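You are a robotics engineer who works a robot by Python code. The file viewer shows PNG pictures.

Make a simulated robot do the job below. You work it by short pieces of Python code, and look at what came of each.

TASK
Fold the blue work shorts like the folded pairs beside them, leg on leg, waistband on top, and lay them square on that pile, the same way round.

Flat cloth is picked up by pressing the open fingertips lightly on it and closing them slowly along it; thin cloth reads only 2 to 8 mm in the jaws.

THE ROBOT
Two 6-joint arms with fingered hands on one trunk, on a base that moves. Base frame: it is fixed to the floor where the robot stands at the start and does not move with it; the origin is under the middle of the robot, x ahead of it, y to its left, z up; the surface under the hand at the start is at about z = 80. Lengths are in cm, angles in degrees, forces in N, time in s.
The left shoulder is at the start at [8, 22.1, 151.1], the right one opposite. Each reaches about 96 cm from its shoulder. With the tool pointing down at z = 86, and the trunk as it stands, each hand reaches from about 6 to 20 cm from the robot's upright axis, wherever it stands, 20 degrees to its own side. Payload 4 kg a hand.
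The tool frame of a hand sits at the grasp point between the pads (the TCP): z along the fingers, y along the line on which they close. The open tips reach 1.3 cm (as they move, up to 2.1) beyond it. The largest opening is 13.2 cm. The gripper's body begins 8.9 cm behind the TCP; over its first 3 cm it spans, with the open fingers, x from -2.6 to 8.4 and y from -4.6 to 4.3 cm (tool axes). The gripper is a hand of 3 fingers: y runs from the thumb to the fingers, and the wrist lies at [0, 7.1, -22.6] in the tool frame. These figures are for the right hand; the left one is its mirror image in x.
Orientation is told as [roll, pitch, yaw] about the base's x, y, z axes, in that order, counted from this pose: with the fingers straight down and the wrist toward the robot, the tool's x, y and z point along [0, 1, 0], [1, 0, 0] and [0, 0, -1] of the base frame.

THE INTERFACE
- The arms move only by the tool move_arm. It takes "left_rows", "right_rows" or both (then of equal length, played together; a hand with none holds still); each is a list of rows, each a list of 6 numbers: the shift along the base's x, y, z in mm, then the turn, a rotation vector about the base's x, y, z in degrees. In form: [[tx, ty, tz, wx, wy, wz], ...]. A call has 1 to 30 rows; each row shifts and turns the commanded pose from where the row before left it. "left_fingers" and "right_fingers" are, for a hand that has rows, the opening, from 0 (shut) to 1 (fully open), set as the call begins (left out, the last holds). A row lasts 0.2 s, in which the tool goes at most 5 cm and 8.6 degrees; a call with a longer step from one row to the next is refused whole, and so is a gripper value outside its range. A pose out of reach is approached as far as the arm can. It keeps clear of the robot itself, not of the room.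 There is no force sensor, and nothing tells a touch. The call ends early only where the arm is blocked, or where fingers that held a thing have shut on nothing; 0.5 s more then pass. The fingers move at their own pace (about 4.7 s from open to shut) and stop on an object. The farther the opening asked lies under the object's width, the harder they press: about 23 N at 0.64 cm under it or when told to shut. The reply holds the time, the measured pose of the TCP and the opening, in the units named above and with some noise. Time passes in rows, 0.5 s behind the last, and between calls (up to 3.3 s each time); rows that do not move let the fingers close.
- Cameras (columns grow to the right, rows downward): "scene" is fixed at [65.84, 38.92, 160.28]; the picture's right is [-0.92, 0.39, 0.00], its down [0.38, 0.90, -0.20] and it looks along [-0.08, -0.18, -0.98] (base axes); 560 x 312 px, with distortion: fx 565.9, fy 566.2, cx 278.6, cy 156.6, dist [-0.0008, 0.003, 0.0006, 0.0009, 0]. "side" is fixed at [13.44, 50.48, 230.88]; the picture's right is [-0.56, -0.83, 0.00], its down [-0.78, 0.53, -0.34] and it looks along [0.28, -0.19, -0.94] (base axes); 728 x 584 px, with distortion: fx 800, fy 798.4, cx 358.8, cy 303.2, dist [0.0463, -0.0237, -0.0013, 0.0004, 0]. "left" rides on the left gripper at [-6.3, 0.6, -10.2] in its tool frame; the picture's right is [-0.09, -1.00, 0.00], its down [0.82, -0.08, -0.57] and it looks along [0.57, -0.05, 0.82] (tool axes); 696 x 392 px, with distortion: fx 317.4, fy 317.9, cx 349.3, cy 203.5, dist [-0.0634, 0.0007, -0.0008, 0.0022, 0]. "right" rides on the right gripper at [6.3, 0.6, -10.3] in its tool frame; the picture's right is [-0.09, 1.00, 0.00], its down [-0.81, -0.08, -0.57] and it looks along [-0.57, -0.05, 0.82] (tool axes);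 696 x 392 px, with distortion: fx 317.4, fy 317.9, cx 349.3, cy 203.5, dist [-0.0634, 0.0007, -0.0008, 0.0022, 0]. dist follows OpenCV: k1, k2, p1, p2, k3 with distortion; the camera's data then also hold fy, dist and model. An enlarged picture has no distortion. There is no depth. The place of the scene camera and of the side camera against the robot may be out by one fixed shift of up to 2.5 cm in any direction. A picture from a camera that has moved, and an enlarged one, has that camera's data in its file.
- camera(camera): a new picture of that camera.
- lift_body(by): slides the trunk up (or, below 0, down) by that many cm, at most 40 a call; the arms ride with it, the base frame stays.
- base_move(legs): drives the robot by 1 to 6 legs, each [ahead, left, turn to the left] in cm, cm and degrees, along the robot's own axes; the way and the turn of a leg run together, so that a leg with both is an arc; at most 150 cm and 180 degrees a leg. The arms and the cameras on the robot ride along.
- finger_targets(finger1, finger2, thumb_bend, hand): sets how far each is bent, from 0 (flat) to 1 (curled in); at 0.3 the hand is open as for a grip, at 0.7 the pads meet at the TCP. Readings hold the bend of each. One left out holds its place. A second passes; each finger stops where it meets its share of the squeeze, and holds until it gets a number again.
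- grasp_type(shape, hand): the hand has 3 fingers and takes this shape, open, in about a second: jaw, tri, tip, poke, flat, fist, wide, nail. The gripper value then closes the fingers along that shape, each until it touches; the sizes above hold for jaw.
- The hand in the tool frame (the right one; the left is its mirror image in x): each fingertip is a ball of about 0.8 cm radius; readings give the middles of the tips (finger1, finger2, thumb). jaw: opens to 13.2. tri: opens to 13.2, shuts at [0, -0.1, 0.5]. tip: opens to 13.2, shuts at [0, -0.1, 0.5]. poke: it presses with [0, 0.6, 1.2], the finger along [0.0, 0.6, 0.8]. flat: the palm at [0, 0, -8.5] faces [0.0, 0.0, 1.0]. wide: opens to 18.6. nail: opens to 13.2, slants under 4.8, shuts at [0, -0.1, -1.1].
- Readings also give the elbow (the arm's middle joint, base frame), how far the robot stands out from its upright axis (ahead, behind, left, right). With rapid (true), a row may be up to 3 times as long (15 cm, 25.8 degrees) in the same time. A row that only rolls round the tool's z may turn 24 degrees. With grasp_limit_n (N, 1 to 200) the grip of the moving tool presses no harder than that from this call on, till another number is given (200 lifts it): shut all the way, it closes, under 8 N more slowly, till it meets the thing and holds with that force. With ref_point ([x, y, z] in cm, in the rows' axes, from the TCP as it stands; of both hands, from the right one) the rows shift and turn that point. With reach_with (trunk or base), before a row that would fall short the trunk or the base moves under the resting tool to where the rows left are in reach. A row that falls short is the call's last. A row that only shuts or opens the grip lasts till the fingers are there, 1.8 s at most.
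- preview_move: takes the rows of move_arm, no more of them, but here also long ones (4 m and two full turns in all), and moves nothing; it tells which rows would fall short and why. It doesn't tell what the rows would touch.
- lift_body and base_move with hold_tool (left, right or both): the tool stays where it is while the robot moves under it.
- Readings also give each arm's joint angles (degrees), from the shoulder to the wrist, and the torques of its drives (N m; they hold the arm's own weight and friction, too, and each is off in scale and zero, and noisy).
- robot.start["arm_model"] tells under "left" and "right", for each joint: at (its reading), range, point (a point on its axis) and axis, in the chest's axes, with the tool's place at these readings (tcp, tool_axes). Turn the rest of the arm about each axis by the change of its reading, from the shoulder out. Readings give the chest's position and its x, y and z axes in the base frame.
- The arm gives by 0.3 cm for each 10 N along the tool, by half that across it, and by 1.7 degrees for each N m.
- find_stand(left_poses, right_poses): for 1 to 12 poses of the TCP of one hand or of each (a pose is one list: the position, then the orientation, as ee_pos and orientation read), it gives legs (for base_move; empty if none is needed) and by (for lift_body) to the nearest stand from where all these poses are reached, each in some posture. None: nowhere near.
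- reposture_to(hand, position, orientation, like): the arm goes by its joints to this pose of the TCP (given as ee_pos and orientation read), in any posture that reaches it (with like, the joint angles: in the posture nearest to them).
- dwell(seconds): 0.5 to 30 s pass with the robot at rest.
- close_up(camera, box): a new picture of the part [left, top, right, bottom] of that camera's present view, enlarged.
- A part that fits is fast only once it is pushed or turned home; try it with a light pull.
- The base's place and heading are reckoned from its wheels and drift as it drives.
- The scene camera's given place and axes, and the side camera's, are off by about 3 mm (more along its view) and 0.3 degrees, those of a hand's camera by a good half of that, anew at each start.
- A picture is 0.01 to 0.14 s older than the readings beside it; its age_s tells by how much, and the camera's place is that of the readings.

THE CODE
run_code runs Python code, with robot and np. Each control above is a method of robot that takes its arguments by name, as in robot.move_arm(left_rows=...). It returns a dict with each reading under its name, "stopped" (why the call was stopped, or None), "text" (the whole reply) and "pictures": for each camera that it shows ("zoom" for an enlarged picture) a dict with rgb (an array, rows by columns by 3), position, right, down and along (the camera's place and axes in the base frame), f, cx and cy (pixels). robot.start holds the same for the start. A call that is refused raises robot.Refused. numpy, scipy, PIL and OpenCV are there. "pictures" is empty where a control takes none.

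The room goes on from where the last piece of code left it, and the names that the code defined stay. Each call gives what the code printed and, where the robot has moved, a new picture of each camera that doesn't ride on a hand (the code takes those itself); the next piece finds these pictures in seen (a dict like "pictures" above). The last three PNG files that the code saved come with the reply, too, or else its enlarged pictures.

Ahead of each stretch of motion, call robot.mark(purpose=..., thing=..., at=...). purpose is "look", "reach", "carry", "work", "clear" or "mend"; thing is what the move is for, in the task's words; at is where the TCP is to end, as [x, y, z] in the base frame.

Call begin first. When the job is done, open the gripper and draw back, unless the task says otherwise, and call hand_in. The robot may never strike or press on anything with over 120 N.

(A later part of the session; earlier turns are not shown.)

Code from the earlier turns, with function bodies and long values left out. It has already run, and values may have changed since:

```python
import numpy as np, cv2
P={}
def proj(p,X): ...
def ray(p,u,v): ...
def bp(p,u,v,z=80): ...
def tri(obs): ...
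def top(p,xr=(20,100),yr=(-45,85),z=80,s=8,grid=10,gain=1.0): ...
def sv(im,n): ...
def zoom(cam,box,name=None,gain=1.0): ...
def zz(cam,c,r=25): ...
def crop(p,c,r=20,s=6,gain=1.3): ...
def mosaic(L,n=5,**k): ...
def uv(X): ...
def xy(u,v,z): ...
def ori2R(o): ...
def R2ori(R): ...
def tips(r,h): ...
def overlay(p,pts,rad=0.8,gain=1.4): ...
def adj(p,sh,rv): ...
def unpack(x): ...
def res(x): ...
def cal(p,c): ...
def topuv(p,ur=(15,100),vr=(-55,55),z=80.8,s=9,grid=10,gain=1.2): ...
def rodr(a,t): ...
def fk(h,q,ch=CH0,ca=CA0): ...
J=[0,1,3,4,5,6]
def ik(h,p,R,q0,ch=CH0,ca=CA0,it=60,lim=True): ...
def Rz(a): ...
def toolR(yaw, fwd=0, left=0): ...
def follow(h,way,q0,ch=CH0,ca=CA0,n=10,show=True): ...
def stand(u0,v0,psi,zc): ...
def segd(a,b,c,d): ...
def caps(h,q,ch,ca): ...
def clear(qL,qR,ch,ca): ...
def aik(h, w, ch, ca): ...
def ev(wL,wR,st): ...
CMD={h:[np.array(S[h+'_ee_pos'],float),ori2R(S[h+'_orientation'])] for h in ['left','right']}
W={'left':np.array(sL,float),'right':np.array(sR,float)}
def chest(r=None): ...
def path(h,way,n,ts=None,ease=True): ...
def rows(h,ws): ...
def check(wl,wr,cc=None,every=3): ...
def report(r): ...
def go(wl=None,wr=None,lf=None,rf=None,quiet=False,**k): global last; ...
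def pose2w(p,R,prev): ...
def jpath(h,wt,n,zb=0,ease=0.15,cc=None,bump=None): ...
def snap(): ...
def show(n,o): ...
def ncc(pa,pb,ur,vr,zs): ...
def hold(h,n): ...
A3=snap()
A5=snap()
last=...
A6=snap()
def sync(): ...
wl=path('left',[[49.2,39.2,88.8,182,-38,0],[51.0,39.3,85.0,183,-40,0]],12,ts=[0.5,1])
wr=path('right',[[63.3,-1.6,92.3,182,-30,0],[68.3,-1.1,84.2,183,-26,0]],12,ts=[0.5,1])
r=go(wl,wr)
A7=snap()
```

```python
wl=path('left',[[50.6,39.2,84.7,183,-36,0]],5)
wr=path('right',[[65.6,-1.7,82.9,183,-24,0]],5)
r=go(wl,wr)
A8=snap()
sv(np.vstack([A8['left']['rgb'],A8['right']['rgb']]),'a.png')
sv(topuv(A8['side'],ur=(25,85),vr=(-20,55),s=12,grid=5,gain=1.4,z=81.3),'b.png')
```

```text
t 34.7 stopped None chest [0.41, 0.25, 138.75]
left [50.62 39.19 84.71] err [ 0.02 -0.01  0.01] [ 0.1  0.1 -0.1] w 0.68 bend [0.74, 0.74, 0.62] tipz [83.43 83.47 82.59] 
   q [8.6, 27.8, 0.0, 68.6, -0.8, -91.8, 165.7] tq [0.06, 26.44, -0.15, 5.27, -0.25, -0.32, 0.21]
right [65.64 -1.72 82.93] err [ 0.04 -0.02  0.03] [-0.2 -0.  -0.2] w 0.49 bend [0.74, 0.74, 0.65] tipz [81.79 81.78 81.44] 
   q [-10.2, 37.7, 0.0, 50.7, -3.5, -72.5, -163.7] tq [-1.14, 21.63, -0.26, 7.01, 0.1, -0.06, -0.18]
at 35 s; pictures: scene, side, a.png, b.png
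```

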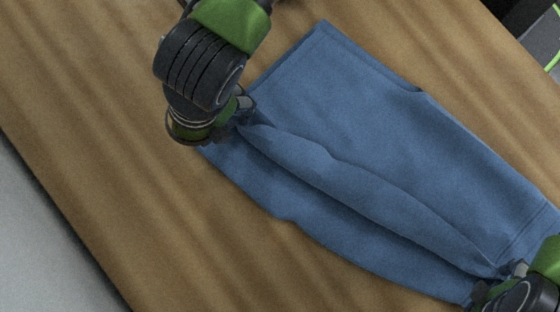

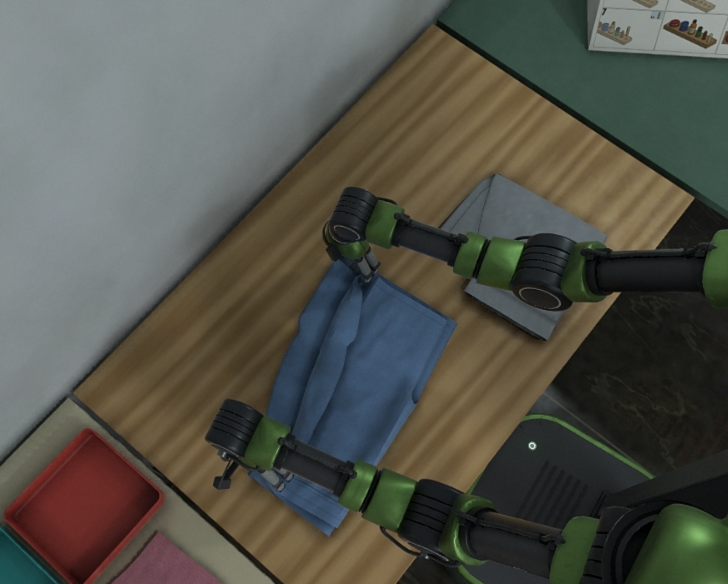

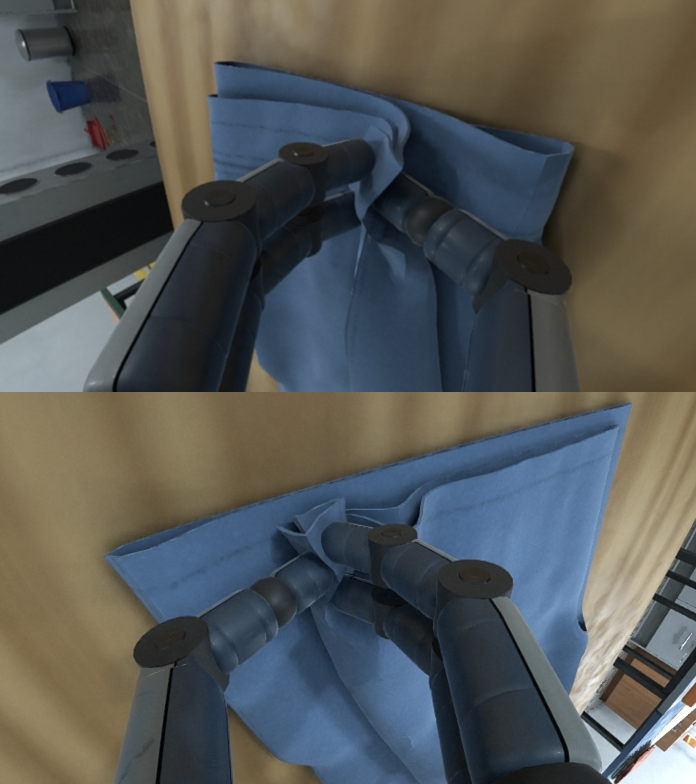

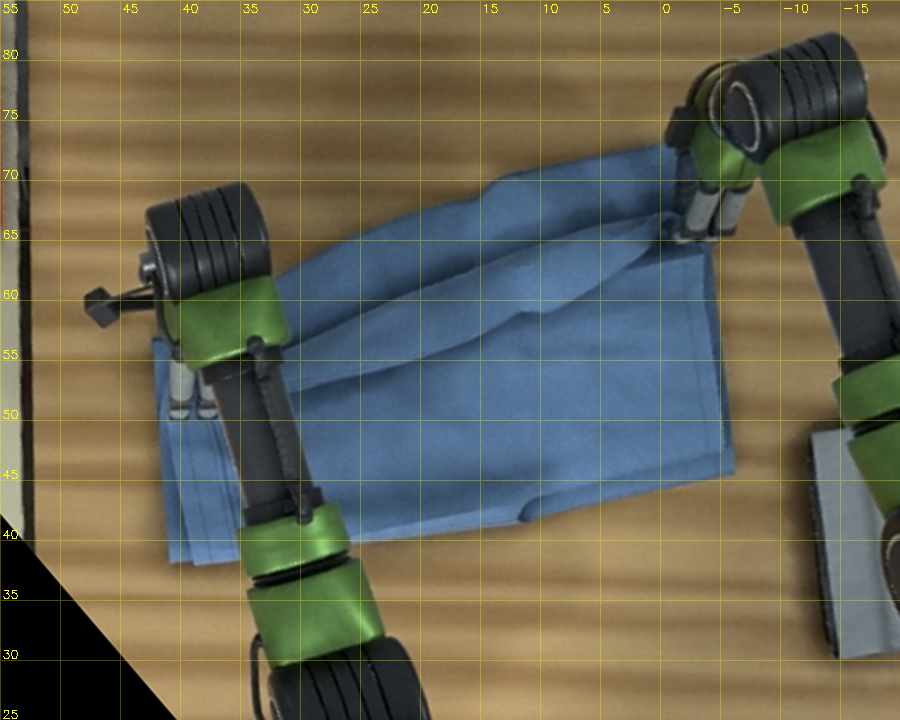

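```python
wl=path('left',[[51.1,39.5,85.0,183,-42,0]],4)
wr=path('right',[[68.1,-1.3,84.0,183,-27,0]],4)
r=go(wl,wr,quiet=True)
wl=path('left',[[53,39.6,84.9,183,-34,0],[59,40.1,84.6,183,-12,0],[61,40,90,180,-5,0]],15,ts=[0.25,0.7,1])
wr=path('right',[[70,-1.1,83.7,183,-20,0],[75.5,-0.6,83.3,183,-2,0],[76.5,0,89,183,3,0]],15,ts=[0.25,0.7,1])
pv=robot.preview_move(left_rows=rows('left',wl),right_rows=rows('right',wr))['text']; print(pv)
assert 'every row is in reach' in pv
robot.mark(purpose='clear',thing='let go of the folded leg of the blue work shorts',at=xy(76.5,0,89).round(1).tolist())
r=go(wl,wr,lf=0.42,rf=0.42)
A9=snap()
sv(np.vstack([A9['left']['rgb'],A9['right']['rgb']]),'a.png')
sv(topuv(A9['side'],ur=(25,85),vr=(-20,55),s=12,grid=5,gain=1.4,z=81.3),'b.png')
```

```text
every row is in reach
left fingertips at the last pose, as now bent (base frame): [[48.2, 55.9, 89.6], [48.8, 53.5, 89.7], [50.0, 55.1, 89.7]]
right fingertips at the last pose, as now bent (base frame): [[74.2, 19.0, 88.8], [73.4, 21.3, 88.8], [75.0, 20.5, 88.9]]
t 40.5 stopped None chest [0.4, 0.26, 138.75]
left [61.03 39.99 89.97] err [ 0.03 -0.01 -0.03] [-0.1 -0.1  0.3] w 5.57 bend [0.53, 0.53, 0.53] tipz [89.03 88.89 88.48] 
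   q [10.5, 25.7, 0.0, 81.9, 10.9, -73.9, 161.9] tq [0.04, 25.5, -0.64, 5.36, 0.14, 0.38, 0.25]
right [ 7.641e+01 -7.000e-02  8.909e+01] err [-0.09 -0.07  0.09] [ 0.   0.1 -0. ] w 5.55 bend [0.53, 0.53, 0.53] tipz [87.63 87.64 88.05] 
   q [-11.6, 37.7, 0.0, 58.8, -13.7, -55.3, -159.9] tq [-1.64, 22.85, -0.69, 8.15, 0.04, 0.43, -0.05]
at 40 s; pictures: scene, side, a.png, b.png
```

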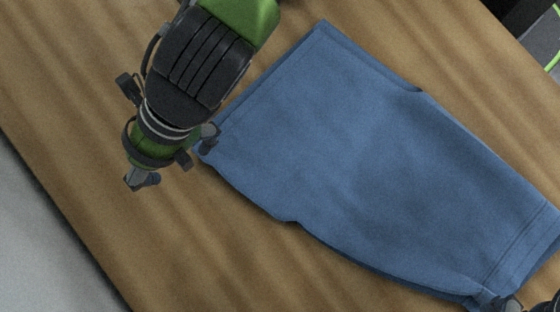

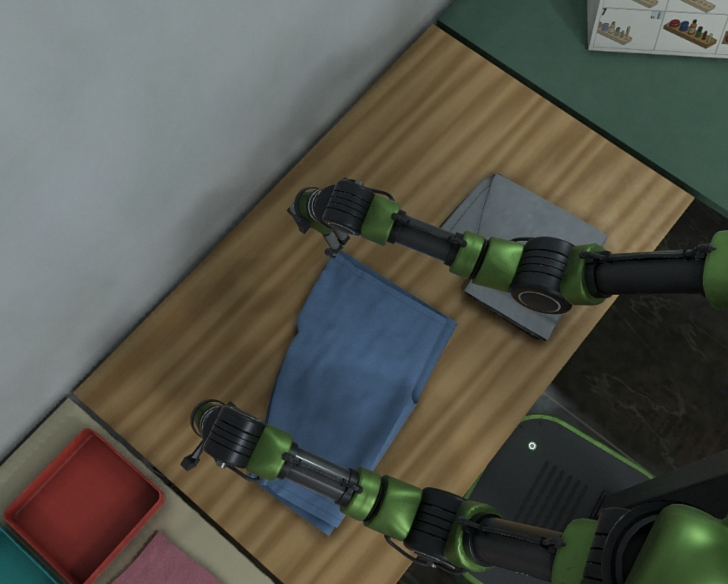

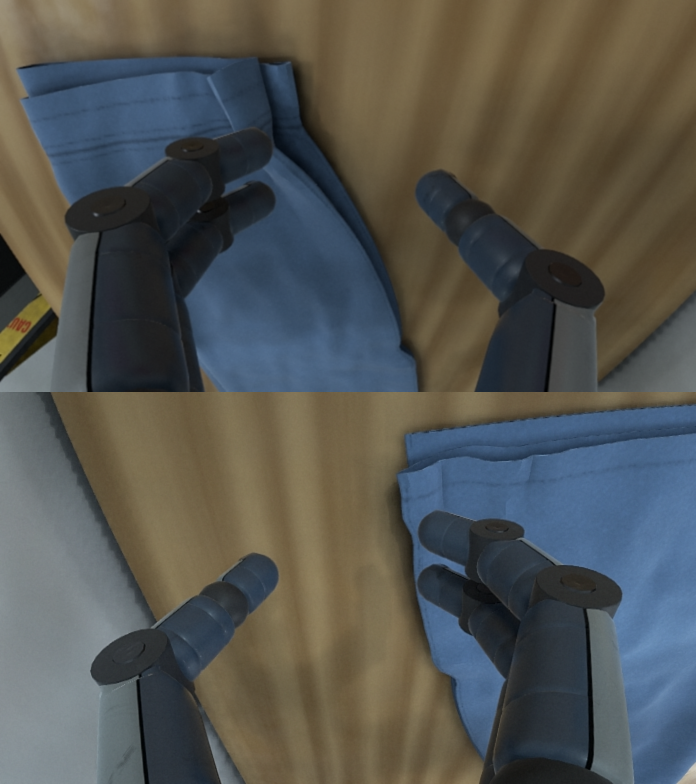

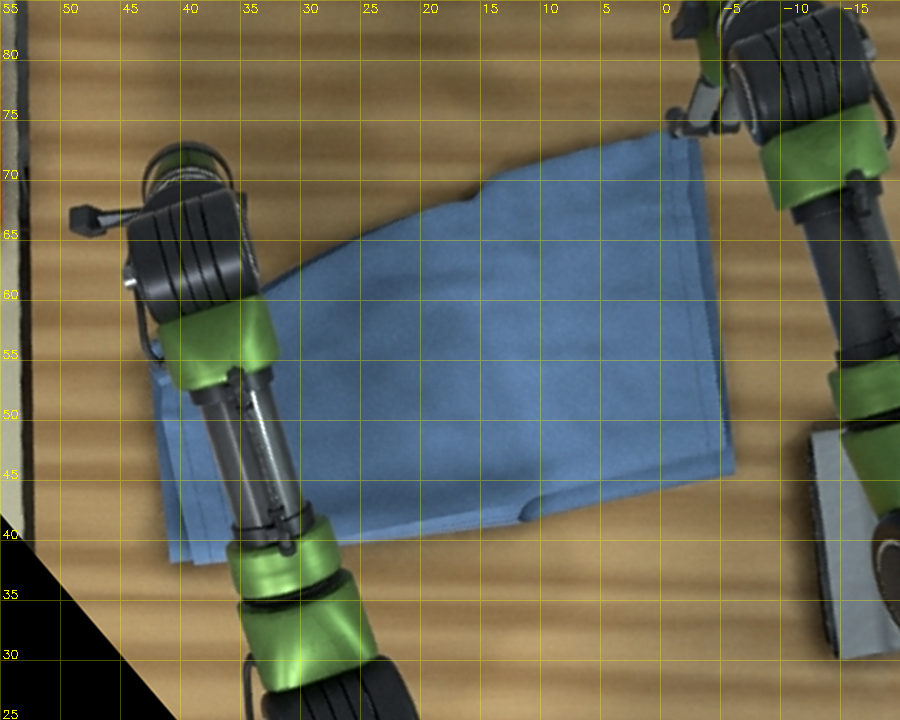

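```python
zoom('left',[10,30,330,210],'a.png',1.3)
zoom('scene',[230,130,560,312],'b.png',1.5)
sv(np.hstack([topuv(A3['side'],ur=(25,70),vr=(-50,-5),z=82,s=12,grid=5,gain=1.5),topuv(A9['scene'],ur=(30,75),vr=(-10,45),z=81.3,s=12,grid=5,gain=1.4)]),'c.png')
show('pile fold near',[(P['right'],287,350),(A3['side'],606,236)])
show('pile fold far',[(P['right'],443,302),(A3['side'],497,173)])
print('pile waist near',uv(bp(A3['side'],548,339,82)),'waist far',uv(bp(A3['side'],464.5,291.5,82)))
```

```text
pile fold near [ 34.01 -40.02  82.76] [0.08 0.08]
pile fold far [ 59.95 -37.98  81.59] [0.02 0.02]
pile waist near [ 29.99 -14.93  82.  ] waist far [ 48.51 -12.19  82.  ]
at 40 s; pictures: a.png, b.png, c.png
```

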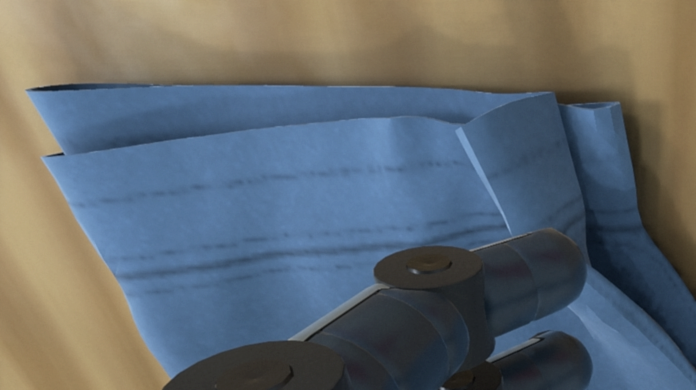

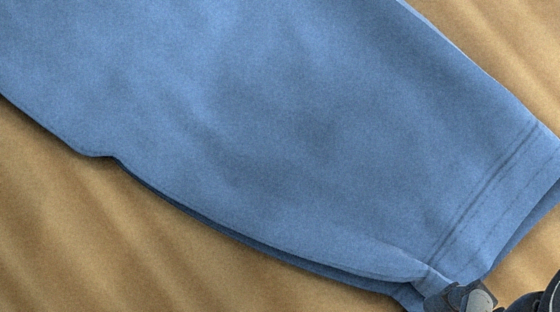

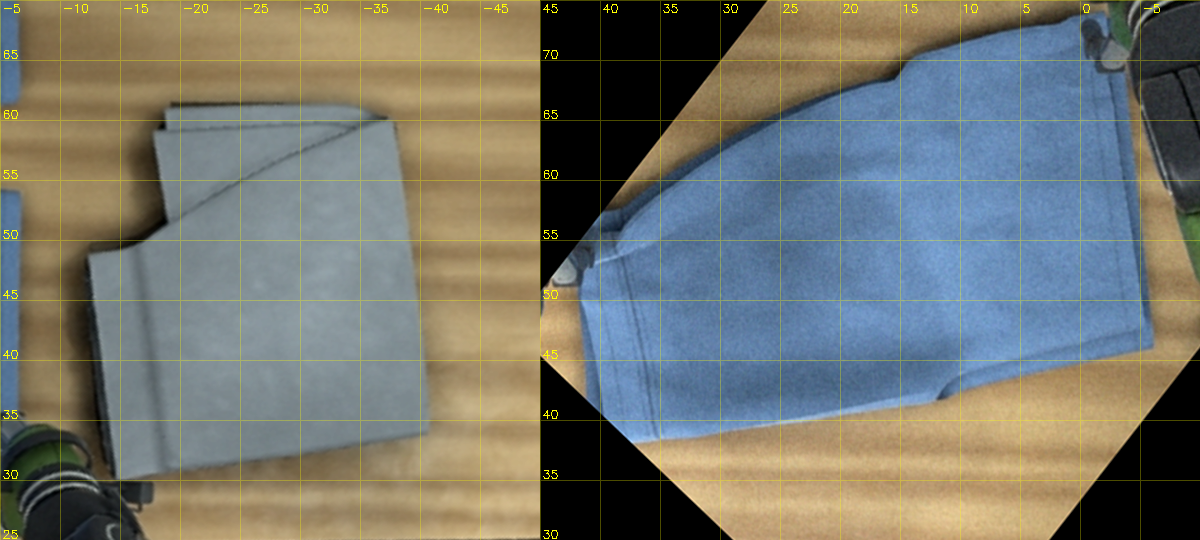

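```python
def caps(h,q,ch,ca):
    p,R,pts,axs=fk(h,q,ch,ca); sx=-1 if h=='left' else 1
    cam=p+R@np.array([6.6*sx,0.6,-11]); hb=p+R@np.array([0,0,-11])
    return [(pts[1],pts[3],4.5),(pts[3]-1.8*axs[3],pts[3]+1.8*axs[3],5.6),(pts[3],pts[5],3.8),(pts[5]-1.5*axs[5],pts[5]+1.5*axs[5],4.5),(pts[5],hb,4.4),(hb,cam,2.3),(hb,p,3.5)]
def E(wL,wR,st): 
    o=ev(wL,wR,st); print(wL,wR,st,'\n   ',None if o is None else (float(o[0]),)+o[1:])
E([43.3,14,81.6,96,0,0],[66,16.3,81.6,178,-4.5,0],(0,0,8,138.7))
E([43.3,14,97,96,0,-8],[64,16.3,97,178,-4.5,0],(0,0,8,138.7))
E([43.3,14,111,96,0,-8],[64,16.3,111,178,-4.5,0],(0,0,8,152.7))
for v0 in [-22,-25]:
  for lt,rt,ry in [(0,15,175),(10,25,172),(15,25,168)]:
    E([35.8,-40,85,98,0,lt],[56.3,-37.5,85,ry,-4.5,rt],(-6,v0,8,152.7))
```

```text
[43.3, 14, 81.6, 96, 0, 0] [66, 16.3, 81.6, 178, -4.5, 0] (0, 0, 8, 138.7) 
    (5.8, 22, [-11.0, -0.0, 102.0, 39.0, -93.0, 104.0], [-29.0, 45.0, 33.0, -27.0, -53.0, -130.0])
[43.3, 14, 97, 96, 0, -8] [64, 16.3, 97, 178, -4.5, 0] (0, 0, 8, 138.7) 
    (4.2, 5, [-6.0, 6.0, 119.0, 52.0, -110.0, 121.0], [-30.0, 40.0, 69.0, -22.0, -81.0, -142.0])
[43.3, 14, 111, 96, 0, -8] [64, 16.3, 111, 178, -4.5, 0] (0, 0, 8, 152.7) 
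    (4.2, 5, [-6.0, 6.0, 119.0, 52.0, -110.0, 121.0], [-30.0, 40.0, 69.0, -22.0, -81.0, -142.0])
[35.8, -40, 85, 98, 0, 0] [56.3, -37.5, 85, 175, -4.5, 15] (-6, -22, 8, 152.7) 
    (1.4, -5, [-51.0, 21.0, 56.0, 32.0, -48.0, 126.0], [8.0, 15.0, 65.0, 13.0, -44.0, -177.0])
[35.8, -40, 85, 98, 0, 10] [56.3, -37.5, 85, 172, -4.5, 25] (-6, -22, 8, 152.7) 
    (-0.6, -6, [-55.0, 27.0, 48.0, 21.0, -51.0, 134.0], [12.0, 16.0, 62.0, 26.0, -45.0, 178.0])
[35.8, -40, 85, 98, 0, 15] [56.3, -37.5, 85, 168, -4.5, 25] (-6, -22, 8, 152.7) 
    (-2.6, -3, [-56.0, 30.0, 42.0, 16.0, -52.0, 138.0], [12.0, 16.0, 62.0, 22.0, -45.0, -175.0])
[35.8, -40, 85, 98, 0, 0] [56.3, -37.5, 85, 175, -4.5, 15] (-6, -25, 8, 152.7) 
    (2.3, 0, [-49.0, 17.0, 62.0, 33.0, -51.0, 124.0], [4.0, 15.0, 65.0, 10.0, -44.0, -172.0])
[35.8, -40, 85, 98, 0, 10] [56.3, -37.5, 85, 172, -4.5, 25] (-6, -25, 8, 152.7) 
    (0.3, -5, [-52.0, 22.0, 56.0, 21.0, -54.0, 133.0], [9.0, 15.0, 62.0, 23.0, -43.0, -177.0])
[35.8, -40, 85, 98, 0, 15] [56.3, -37.5, 85, 168, -4.5, 25] (-6, -25, 8, 152.7) 
    (-1.8, 2, [-54.0, 25.0, 51.0, 16.0, -56.0, 137.0], [8.0, 15.0, 62.0, 19.0, -44.0, -170.0])
at 40 s; pictures: none, as the robot has not moved
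```

```python
NM=['upper','elbow','fore','wrist','hand','cam','fing']
def E(wL,wR,st):
    ch,ca=stand(*st); qL,eL,mL=aik('left',wL,ch,ca); qR,eR,mR=aik('right',wR,ch,ca)
    D=sorted((round(float(segd(a,b,c,d)-r-s),1),NM[i],NM[j]) for i,(a,b,r) in enumerate(caps('left',qL,ch,ca)) for j,(c,d,s) in enumerate(caps('right',qR,ch,ca)))
    print(wL[3:],wR[3:],st,'err %.1f'%(eL+eR),D[:2],qL[J].round().astype(int).tolist(),qR[J].round().astype(int).tolist())
for st in [(-6,-30,8,152.7),(-6,-30,8,145),(-8,-30,8,150),(-6,-30,-5,150)]:
  for lf,lt,rt,ry,rf in [(0,0,15,170,-4.5),(10,0,15,170,-8),(10,5,20,165,-8),(15,0,25,165,-10)]:
    E([35.8,-40,85,98,lf,lt],[56.3,-37.5,85,ry,rf,rt],st)
E([42.8,20,111,96,0,-8],[63.5,22,111,175,-4.5,0],(0,0,8,152.7))
E([42.8,20,111,96,10,-8],[63.5,22,111,175,-8,0],(0,0,8,152.7))
```

```text
[98, 0, 0] [170, -4.5, 15] (-6, -30, 8, 152.7) err 0.0 [(3.4, 'wrist', 'fore'), (4.3, 'hand', 'fore')] [-44, 12, 69, 34, -56, 121] [-2, 16, 63, 0, -44, -155]
[98, 10, 0] [170, -8, 15] (-6, -30, 8, 152.7) err 0.0 [(5.3, 'wrist', 'fore'), (6.3, 'hand', 'fore')] [-47, 7, 75, 29, -47, 120] [-2, 19, 60, 2, -46, -157]
[98, 10, 5] [165, -8, 20] (-6, -30, 8, 152.7) err 0.0 [(4.2, 'wrist', 'fore'), (5.3, 'hand', 'fore')] [-49, 8, 74, 22, -50, 125] [0, 19, 59, 5, -46, -154]
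[98, 15, 0] [165, -10, 25] (-6, -30, 8, 152.7) err 0.0 [(8.0, 'wrist', 'fore'), (8.8, 'wrist', 'elbow')] [-49, 4, 77, 26, -43, 120] [2, 20, 56, 13, -47, -160]
[98, 0, 0] [170, -4.5, 15] (-6, -30, 8, 145) err 0.0 [(2.5, 'hand', 'fore'), (2.9, 'wrist', 'fore')] [-44, 10, 85, 30, -67, 129] [-2, 14, 79, 0, -58, -155]
[98, 10, 0] [170, -8, 15] (-6, -30, 8, 145) err 0.0 [(3.7, 'hand', 'fore'), (3.9, 'wrist', 'fore')] [-47, 5, 90, 24, -59, 128] [-2, 16, 77, 1, -61, -157]
[98, 10, 5] [165, -8, 20] (-6, -30, 8, 145) err 0.0 [(2.7, 'wrist', 'fore'), (2.9, 'hand', 'fore')] [-49, 7, 89, 19, -62, 131] [0, 16, 76, 4, -61, -153]
[98, 15, 0] [165, -10, 25] (-6, -30, 8, 145) err 0.0 [(5.8, 'hand', 'fore'), (6.1, 'wrist', 'fore')] [-49, 2, 92, 21, -55, 127] [2, 17, 74, 11, -61, -156]
[98, 0, 0] [170, -4.5, 15] (-8, -30, 8, 150) err 0.0 [(3.1, 'wrist', 'fore'), (3.8, 'hand', 'fore')] [-42, 13, 72, 33, -60, 122] [-2, 18, 64, 0, -47, -156]
[98, 10, 0] [170, -8, 15] (-8, -30, 8, 150) err 0.0 [(4.7, 'wrist', 'fore'), (5.6, 'hand', 'fore')] [-45, 8, 78, 28, -52, 121] [-2, 21, 61, 2, -50, -157]
[98, 10, 5] [165, -8, 20] (-8, -30, 8, 150) err 0.0 [(3.5, 'wrist', 'fore'), (4.6, 'hand', 'fore')] [-47, 10, 76, 22, -54, 125] [0, 21, 61, 5, -50, -154]
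[98, 15, 0] [165, -10, 25] (-8, -30, 8, 150) err 0.0 [(7.3, 'wrist', 'fore'), (7.9, 'wrist', 'elbow')] [-47, 6, 80, 25, -47, 120] [2, 22, 57, 12, -50, -159]
[98, 0, 0] [170, -4.5, 15] (-6, -30, -5, 150) err 0.0 [(3.8, 'wrist', 'fore'), (4.5, 'hand', 'fore')] [-33, 2, 85, 31, -60, 127] [-17, 25, 55, -1, -44, -153]
[98, 10, 0] [170, -8, 15] (-6, -30, -5, 150) err 0.0 [(5.8, 'wrist', 'fore'), (6.6, 'hand', 'fore')] [-37, -2, 90, 25, -51, 127] [-16, 28, 50, 1, -46, -155]
[98, 10, 5] [165, -8, 20] (-6, -30, -5, 150) err 0.0 [(4.8, 'wrist', 'fore'), (5.7, 'hand', 'fore')] [-39, 0, 88, 18, -54, 132] [-15, 28, 50, 4, -46, -152]
[98, 15, 0] [165, -10, 25] (-6, -30, -5, 150) err 0.0 [(8.8, 'wrist', 'fore'), (9.4, 'hand', 'fore')] [-39, -4, 91, 21, -46, 128] [-12, 29, 46, 12, -46, -158]
[96, 0, -8] [175, -4.5, 0] (0, 0, 8, 152.7) err 0.0 [(5.8, 'hand', 'fore'), (6.9, 'cam', 'fore')] [3, 6, 119, 56, -116, 116] [-35, 47, 56, -26, -79, -133]
[96, 10, -8] [175, -8, 0] (0, 0, 8, 152.7) err 0.0 [(7.6, 'cam', 'fore'), (7.9, 'hand', 'fore')] [4, 0, 125, 54, -110, 108] [-34, 49, 52, -24, -80, -134]
at 40 s; pictures: none, as the robot has not moved
```

```python
wl=path('left',[[53,28,91,138,2,0],[43.3,14.2,86.5,96,0,0]],16)
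wr=path('right',[[72,8,89.5,181,-1,0],[66.6,16.6,86.5,178,-4.5,0]],16)
check(wl,wr,every=5)
robot.mark(purpose='reach',thing='cross-fold line of the blue work shorts',at=xy(66.6,16.6,81.6).round(1).tolist())
r=go(wl,wr,lf=0.45,rf=0.45)
B1=snap()
sv(np.vstack([B1['left']['rgb'],B1['right']['rgb']]),'a.png')
sv(np.hstack([topuv(B1['left'],ur=(32,57),vr=(2,27),z=81,s=20,grid=5),topuv(B1['right'],ur=(55,80),vr=(5,30),z=81,s=20,grid=5)]),'b.png')
```

```text
0 [ 10.  25.  83.  13. -74. 159.] [ -12.   39.   56.  -14.  -55. -159.] [0. 0.] clr 28.1
5 [  8.  15.  98.  27. -82. 140.] [ -17.   40.   56.  -17.  -59. -153.] [0. 0.] clr 20.4
10 [ -1.   5. 109.  37. -94. 120.] [ -24.   42.   52.  -21.  -63. -143.] [0. 0.] clr 10.8
15 [-10.   1. 109.  40. -99. 109.] [ -29.   44.   44.  -25.  -61. -134.] [0. 0.] clr 5.8
left max step 26.5 7.0
right max step 16.3 0.7
every row is in reach
left fingertips at the last pose, as now bent (base frame): [[37.8, 28.9, 86.0], [35.6, 28.0, 86.0], [39.3, 21.6, 86.1]]
right fingertips at the last pose, as now bent (base frame): [[56.6, 31.5, 86.3], [56.0, 33.8, 86.3], [63.3, 34.3, 85.9]]
t 44.2 stopped None chest [0.31, 0.24, 138.75]
left [43.24 14.15 86.5 ] err [-0.06 -0.05  0.  ] [-0.1 -0.1 -0.1] w 5.93 bend [0.52, 0.52, 0.52] tipz [85.17 85.24 85.26] 
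   q [-10.8, 0.1, 0.0, 109.5, 40.1, -99.3, 109.2] tq [-0.19, 12.58, -0.06, 5.97, 0.63, 0.26, 0.24]
right [66.53 16.57 86.57] err [-0.07 -0.03  0.07] [-0.1  0.2 -0.1] w 5.87 bend [0.52, 0.52, 0.52] tipz [85.59 85.57 85.05] 
   q [-28.9, 43.1, 0.0, 46.3, -24.3, -62.7, -135.0] tq [-1.68, 24.34, -0.05, 8.22, -0.09, 0.19, -0.09]
at 44 s; pictures: scene, side, a.png, b.png
```

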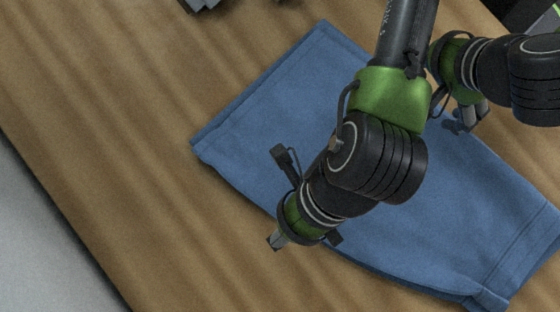

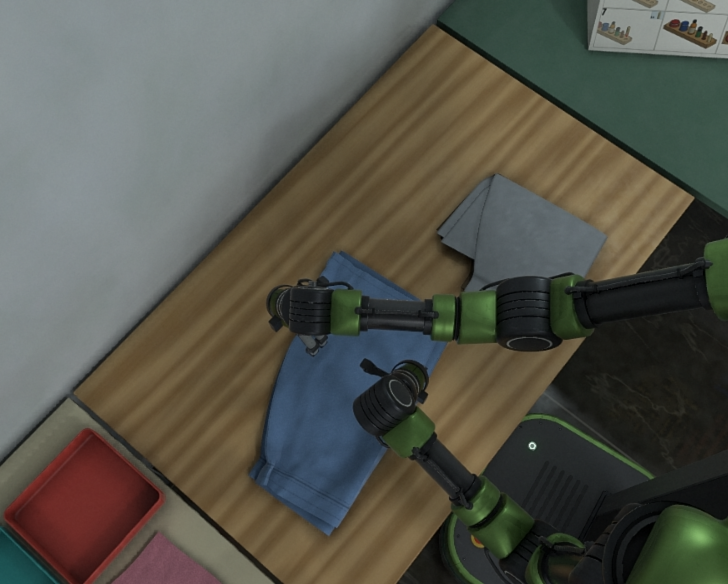

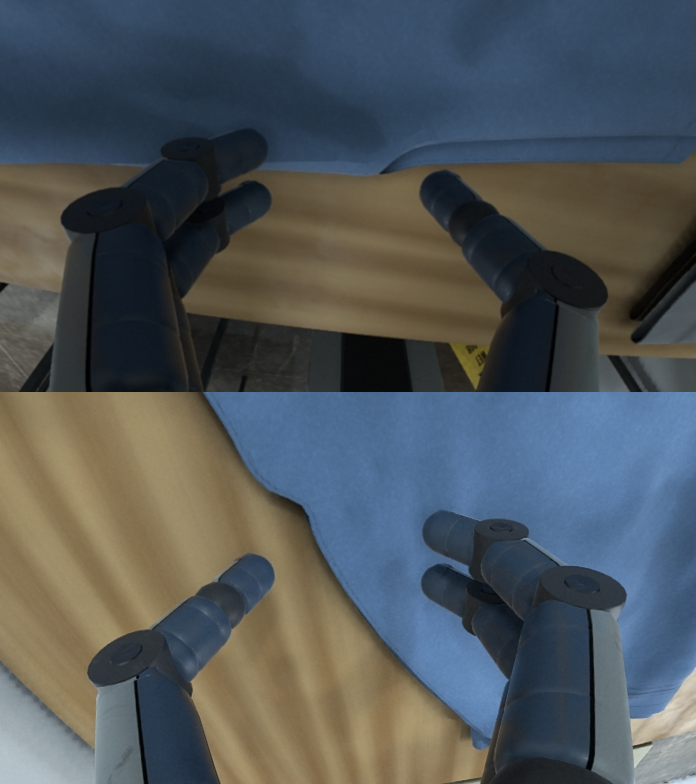

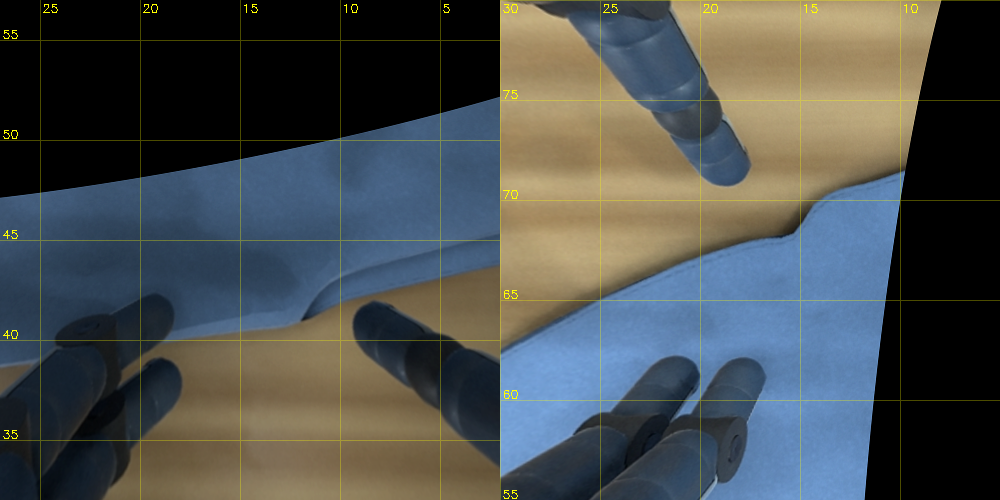

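```python
wl=path('left',[[43.3,14.2,83,96,3,0],[43.3,14.2,81.65,96,3,1]],7,ts=[0.5,1])
wr=path('right',[[66.7,16.6,83,178,-3.5,0],[66.7,16.6,81.5,178,-3.5,0]],7,ts=[0.5,1])
r=go(wl,wr)
B2=snap()
sv(np.vstack([B2['left']['rgb'],B2['right']['rgb']]),'a.png')
zoom('right',[220,110,500,268],'b.png',1.0)
```

```text
t 46.0 stopped None chest [0.18, 0.15, 138.76]
left [43.23 14.2  81.9 ] err [-0.07 -0.    0.25] [ 0.   0.3 -0.1] w 5.95 bend [0.52, 0.52, 0.52] tipz [80.68 80.59 80.6 ] 
   q [-11.5, -2.4, 0.0, 104.5, 38.0, -91.4, 103.1] tq [-0.36, 9.84, 0.44, 3.66, 0.26, 0.11, 0.19]
right [66.69 16.54 81.64] err [-0.01 -0.06  0.14] [ 0.1 -0.2 -0.1] w 5.89 bend [0.52, 0.52, 0.52] tipz [80.58 80.5  80.22] 
   q [-29.0, 46.2, 0.0, 31.7, -28.8, -51.6, -128.2] tq [-1.66, 23.96, -0.2, 6.73, -0.11, 0.38, 0.03]
at 46 s; pictures: scene, side, a.png, b.png
```

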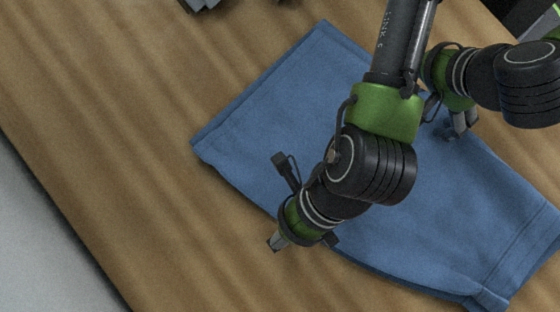

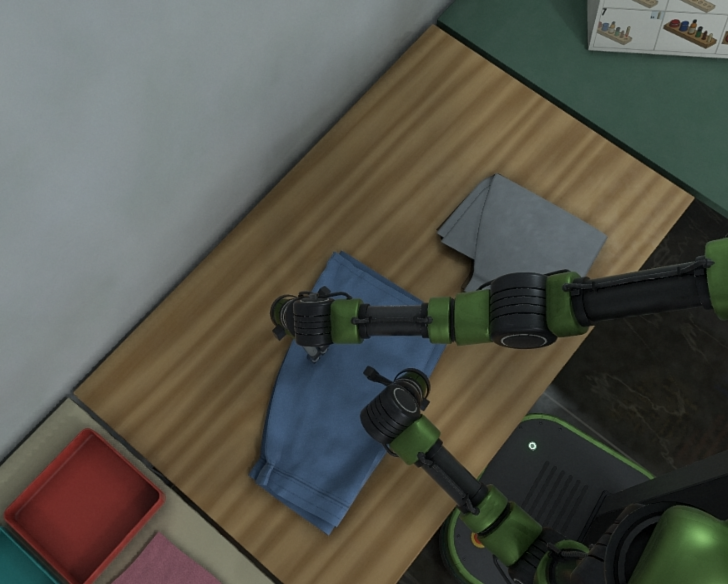

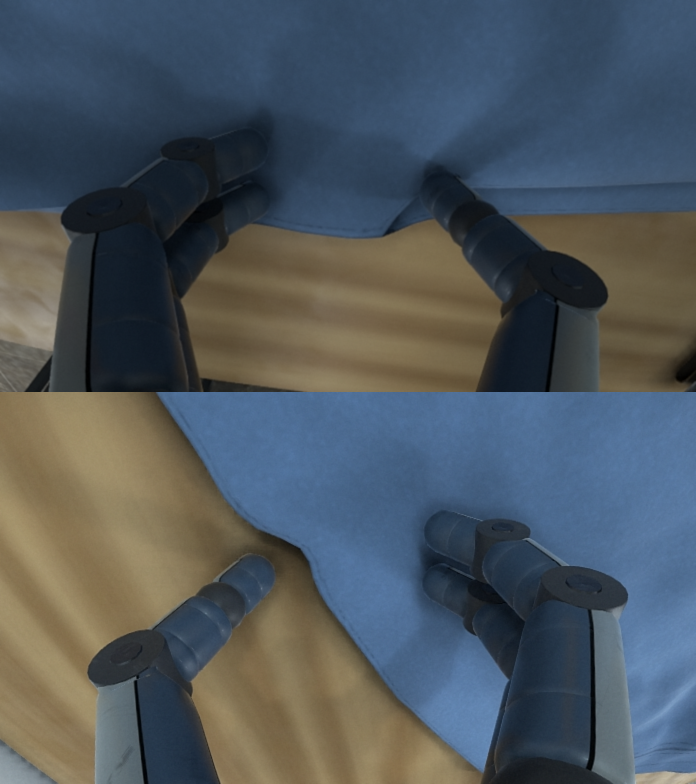

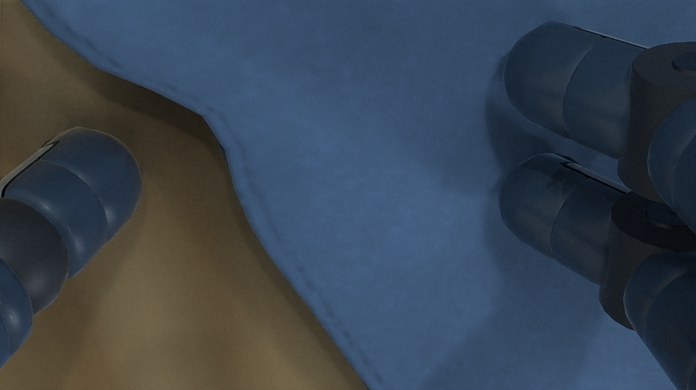

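```python
wr=path('right',[[63.6,16.4,81.35,178,-5,0]],10,ease=False)
wr=np.vstack([wr,wr[-1:],wr[-1:]])
wl=hold('left',12)
r=go(wl,wr,lf=0,rf=0)
print(r['left_fingertips'],r['right_fingertips'])
B3=snap()
sv(np.vstack([B3['left']['rgb'],B3['right']['rgb']]),'a.png')
zoom('left',[220,100,500,258],'b.png',1.6); zoom('right',[200,90,480,248],'c.png',1.2)
```

```text
t 49.0 stopped None chest [0.11, 0.14, 138.75]
left [43.26 14.24 81.91] err [-0.04  0.04  0.26] [-0.   0.1 -0.1] w 0.19 bend [0.69, 0.64, 0.7] tipz [80.63 80.61 80.68] 
   q [-11.4, -2.4, 0.0, 104.5, 38.2, -91.3, 102.9] tq [-0.66, 8.82, -0.35, 3.97, 0.62, -0.18, 0.34]
right [63.59 16.42 81.79] err [-0.01  0.02  0.44] [ 0.1 -0.2 -0.1] w 0.46 bend [0.69, 0.7, 0.67] tipz [80.61 80.51 80.4 ] 
   q [-30.3, 39.1, 0.0, 45.2, -25.9, -58.8, -131.1] tq [-0.46, 19.09, 0.1, 5.46, -0.18, 0.17, -0.08]
[[-1.21, 1.08, 0.56], [1.25, 1.8, 0.46], [-0.02, -0.57, 0.42]] [[1.17, 0.91, 0.46], [-1.23, 0.57, 0.53], [-0.05, -1.57, 0.46]]
at 49 s; pictures: scene, side, a.png, b.png, c.png
```

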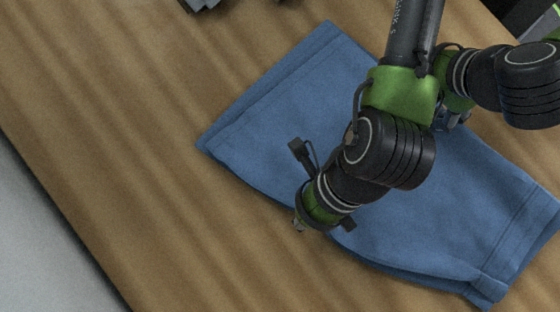

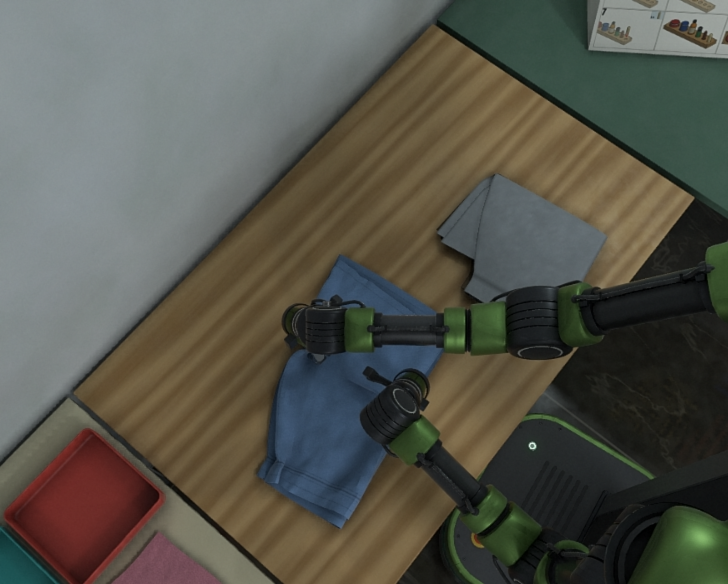

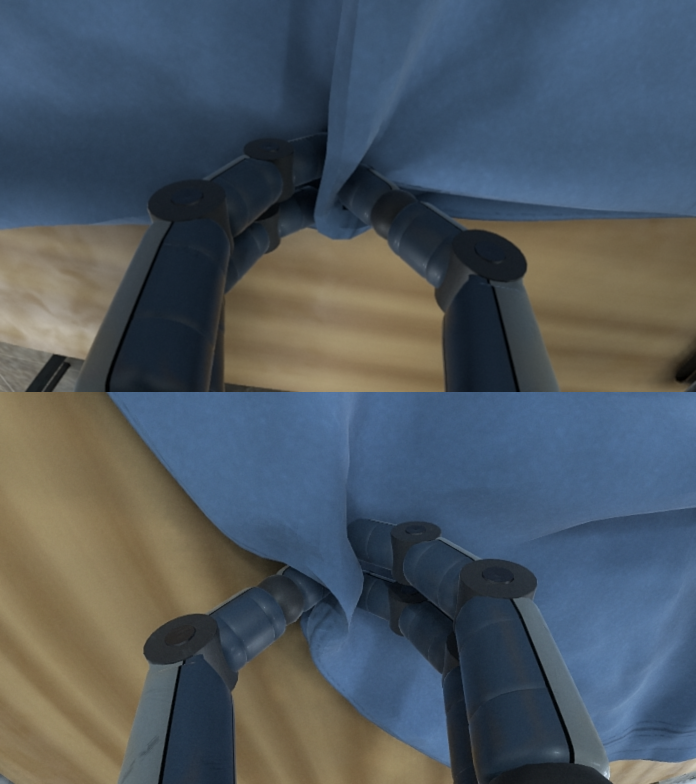

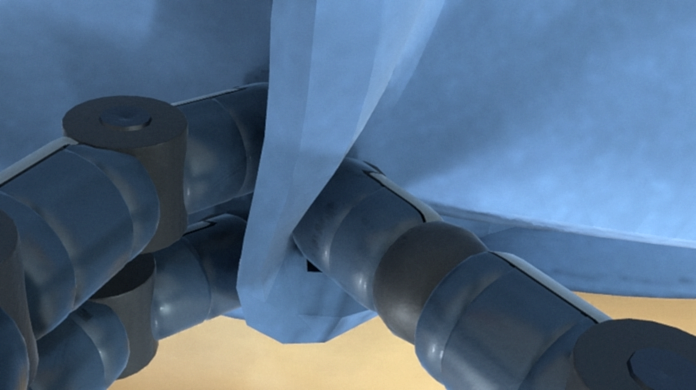

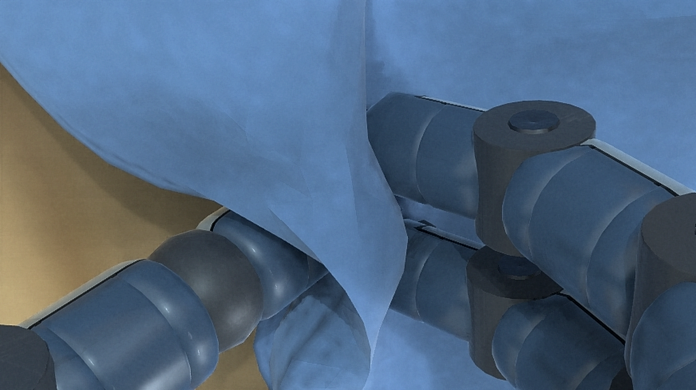

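```python
robot.mark(purpose='carry',thing='blue work shorts, folding them across on the way to the pile',at=xy(56.3,-37.5,85).round(1).tolist())
wl=path('left',[[43.3,14.3,87,96,5,0]],7)
wr=path('right',[[63.8,16.5,87,178,-5,0]],7)
r=go(wl,wr)
print(r['left_fingertips'],r['right_fingertips'])
B4=snap()
sv(np.vstack([B4['left']['rgb'],B4['right']['rgb']]),'a.png')
zoom('scene',[180,100,480,312],'b.png',1.6); zoom('right',[140,60,500,392],'c.png',1.2)
```

```text
t 51.2 stopped None chest [0.28, 0.23, 138.75]
left [43.37 14.31 87.05] err [0.07 0.01 0.05] [-0.1  0.   0.1] w 0.06 bend [0.68, 0.68, 0.7] tipz [85.78 85.74 85.92] 
   q [-10.7, -2.4, 0.0, 112.9, 39.5, -96.3, 106.6] tq [-0.97, 11.86, -0.75, 6.03, 0.74, -0.4, 0.36]
right [63.76 16.42 87.03] err [-0.04 -0.08  0.03] [-0.1 -0.1 -0.1] w 0.42 bend [0.71, 0.71, 0.68] tipz [85.81 85.76 86.01] 
   q [-30.3, 37.8, 0.0, 56.6, -23.9, -68.0, -135.9] tq [-0.62, 25.78, 0.02, 8.56, -0.36, 0.68, -0.12]
[[-1.21, 1.08, 0.56], [1.21, 1.26, 0.39], [-0.07, -0.44, 0.34]] [[1.18, 0.57, 0.48], [-1.21, 0.42, 0.5], [0.01, -0.87, 0.15]]
at 51 s; pictures: scene, side, a.png, b.png, c.png
```

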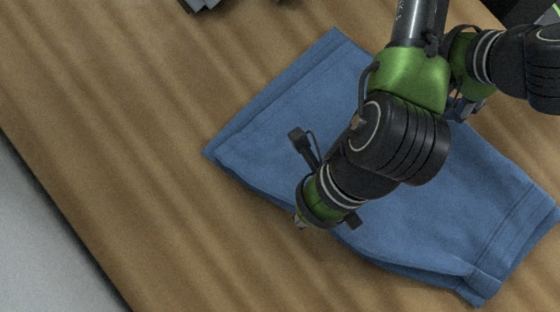

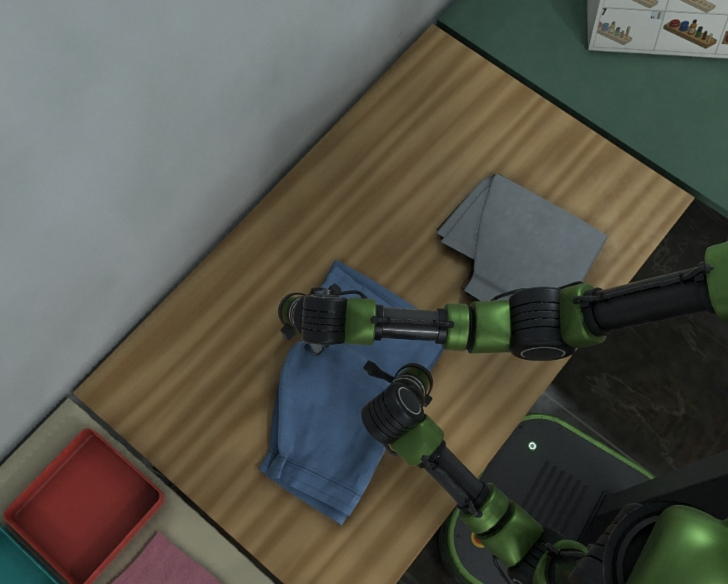

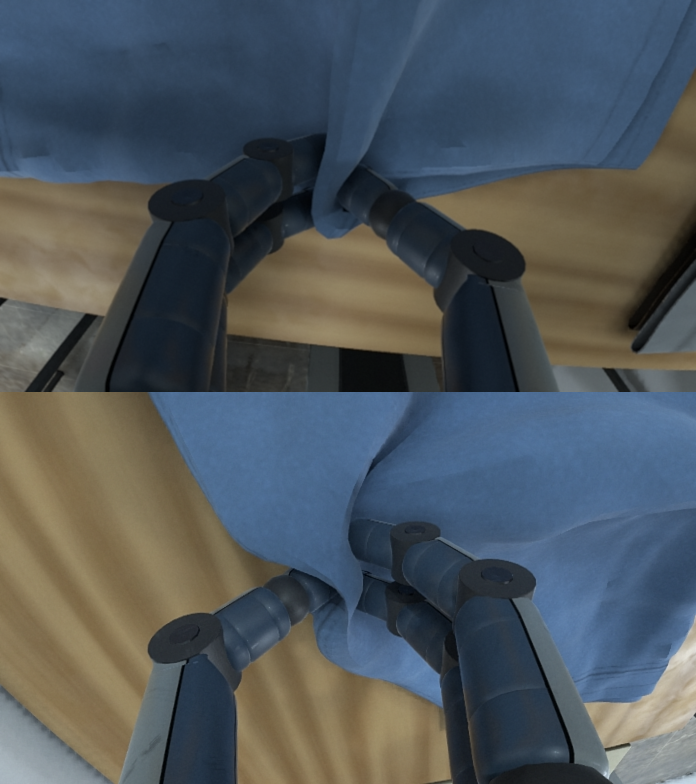

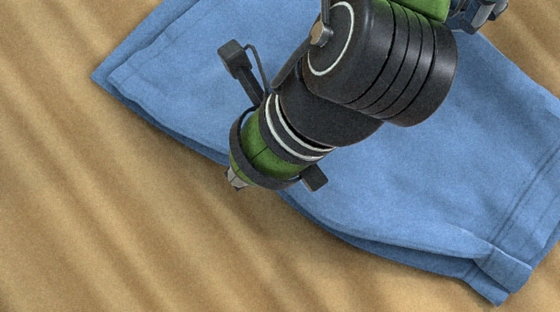

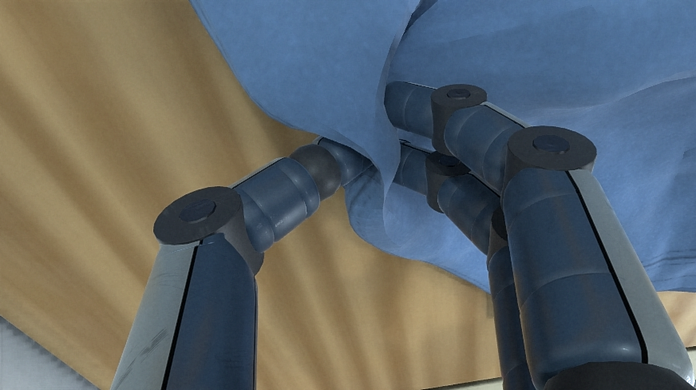

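```python
k=dict(ur=(50,76),vr=(-8,44),z=80.8,s=18,grid=5,gain=1.6)
sv(np.vstack([topuv(A9['scene'],**k),topuv(B4['scene'],**k)]),'a.png')
zoom('side',[255,270,375,400],'b.png',1.8)
z=zoom('right',[270,150,400,290],'c.png',1.5)
for X in [xy(68,16.5,80.8),xy(66,16.5,80.8),xy(66,22,80.8),xy(64,22,80.8),xy(70,12,80.8),xy(63,28,80.8)]: print(uv(X),proj(B4['right'],X).round(),proj(B4['scene'],X).round())
```

```text
[68.  16.5 80.8] [264. 140.] [302. 225.]
[66.  16.5 80.8] [299. 134.] [313. 216.]
[66.  22.  80.8] [318. 214.] [338. 247.]
[64.  22.  80.8] [348. 209.] [349. 238.]
[70.  12.  80.8] [198.  61.] [272. 208.]
[63.  28.  80.8] [372. 271.] [382. 268.]
at 51 s; pictures: a.png, b.png, c.png
```

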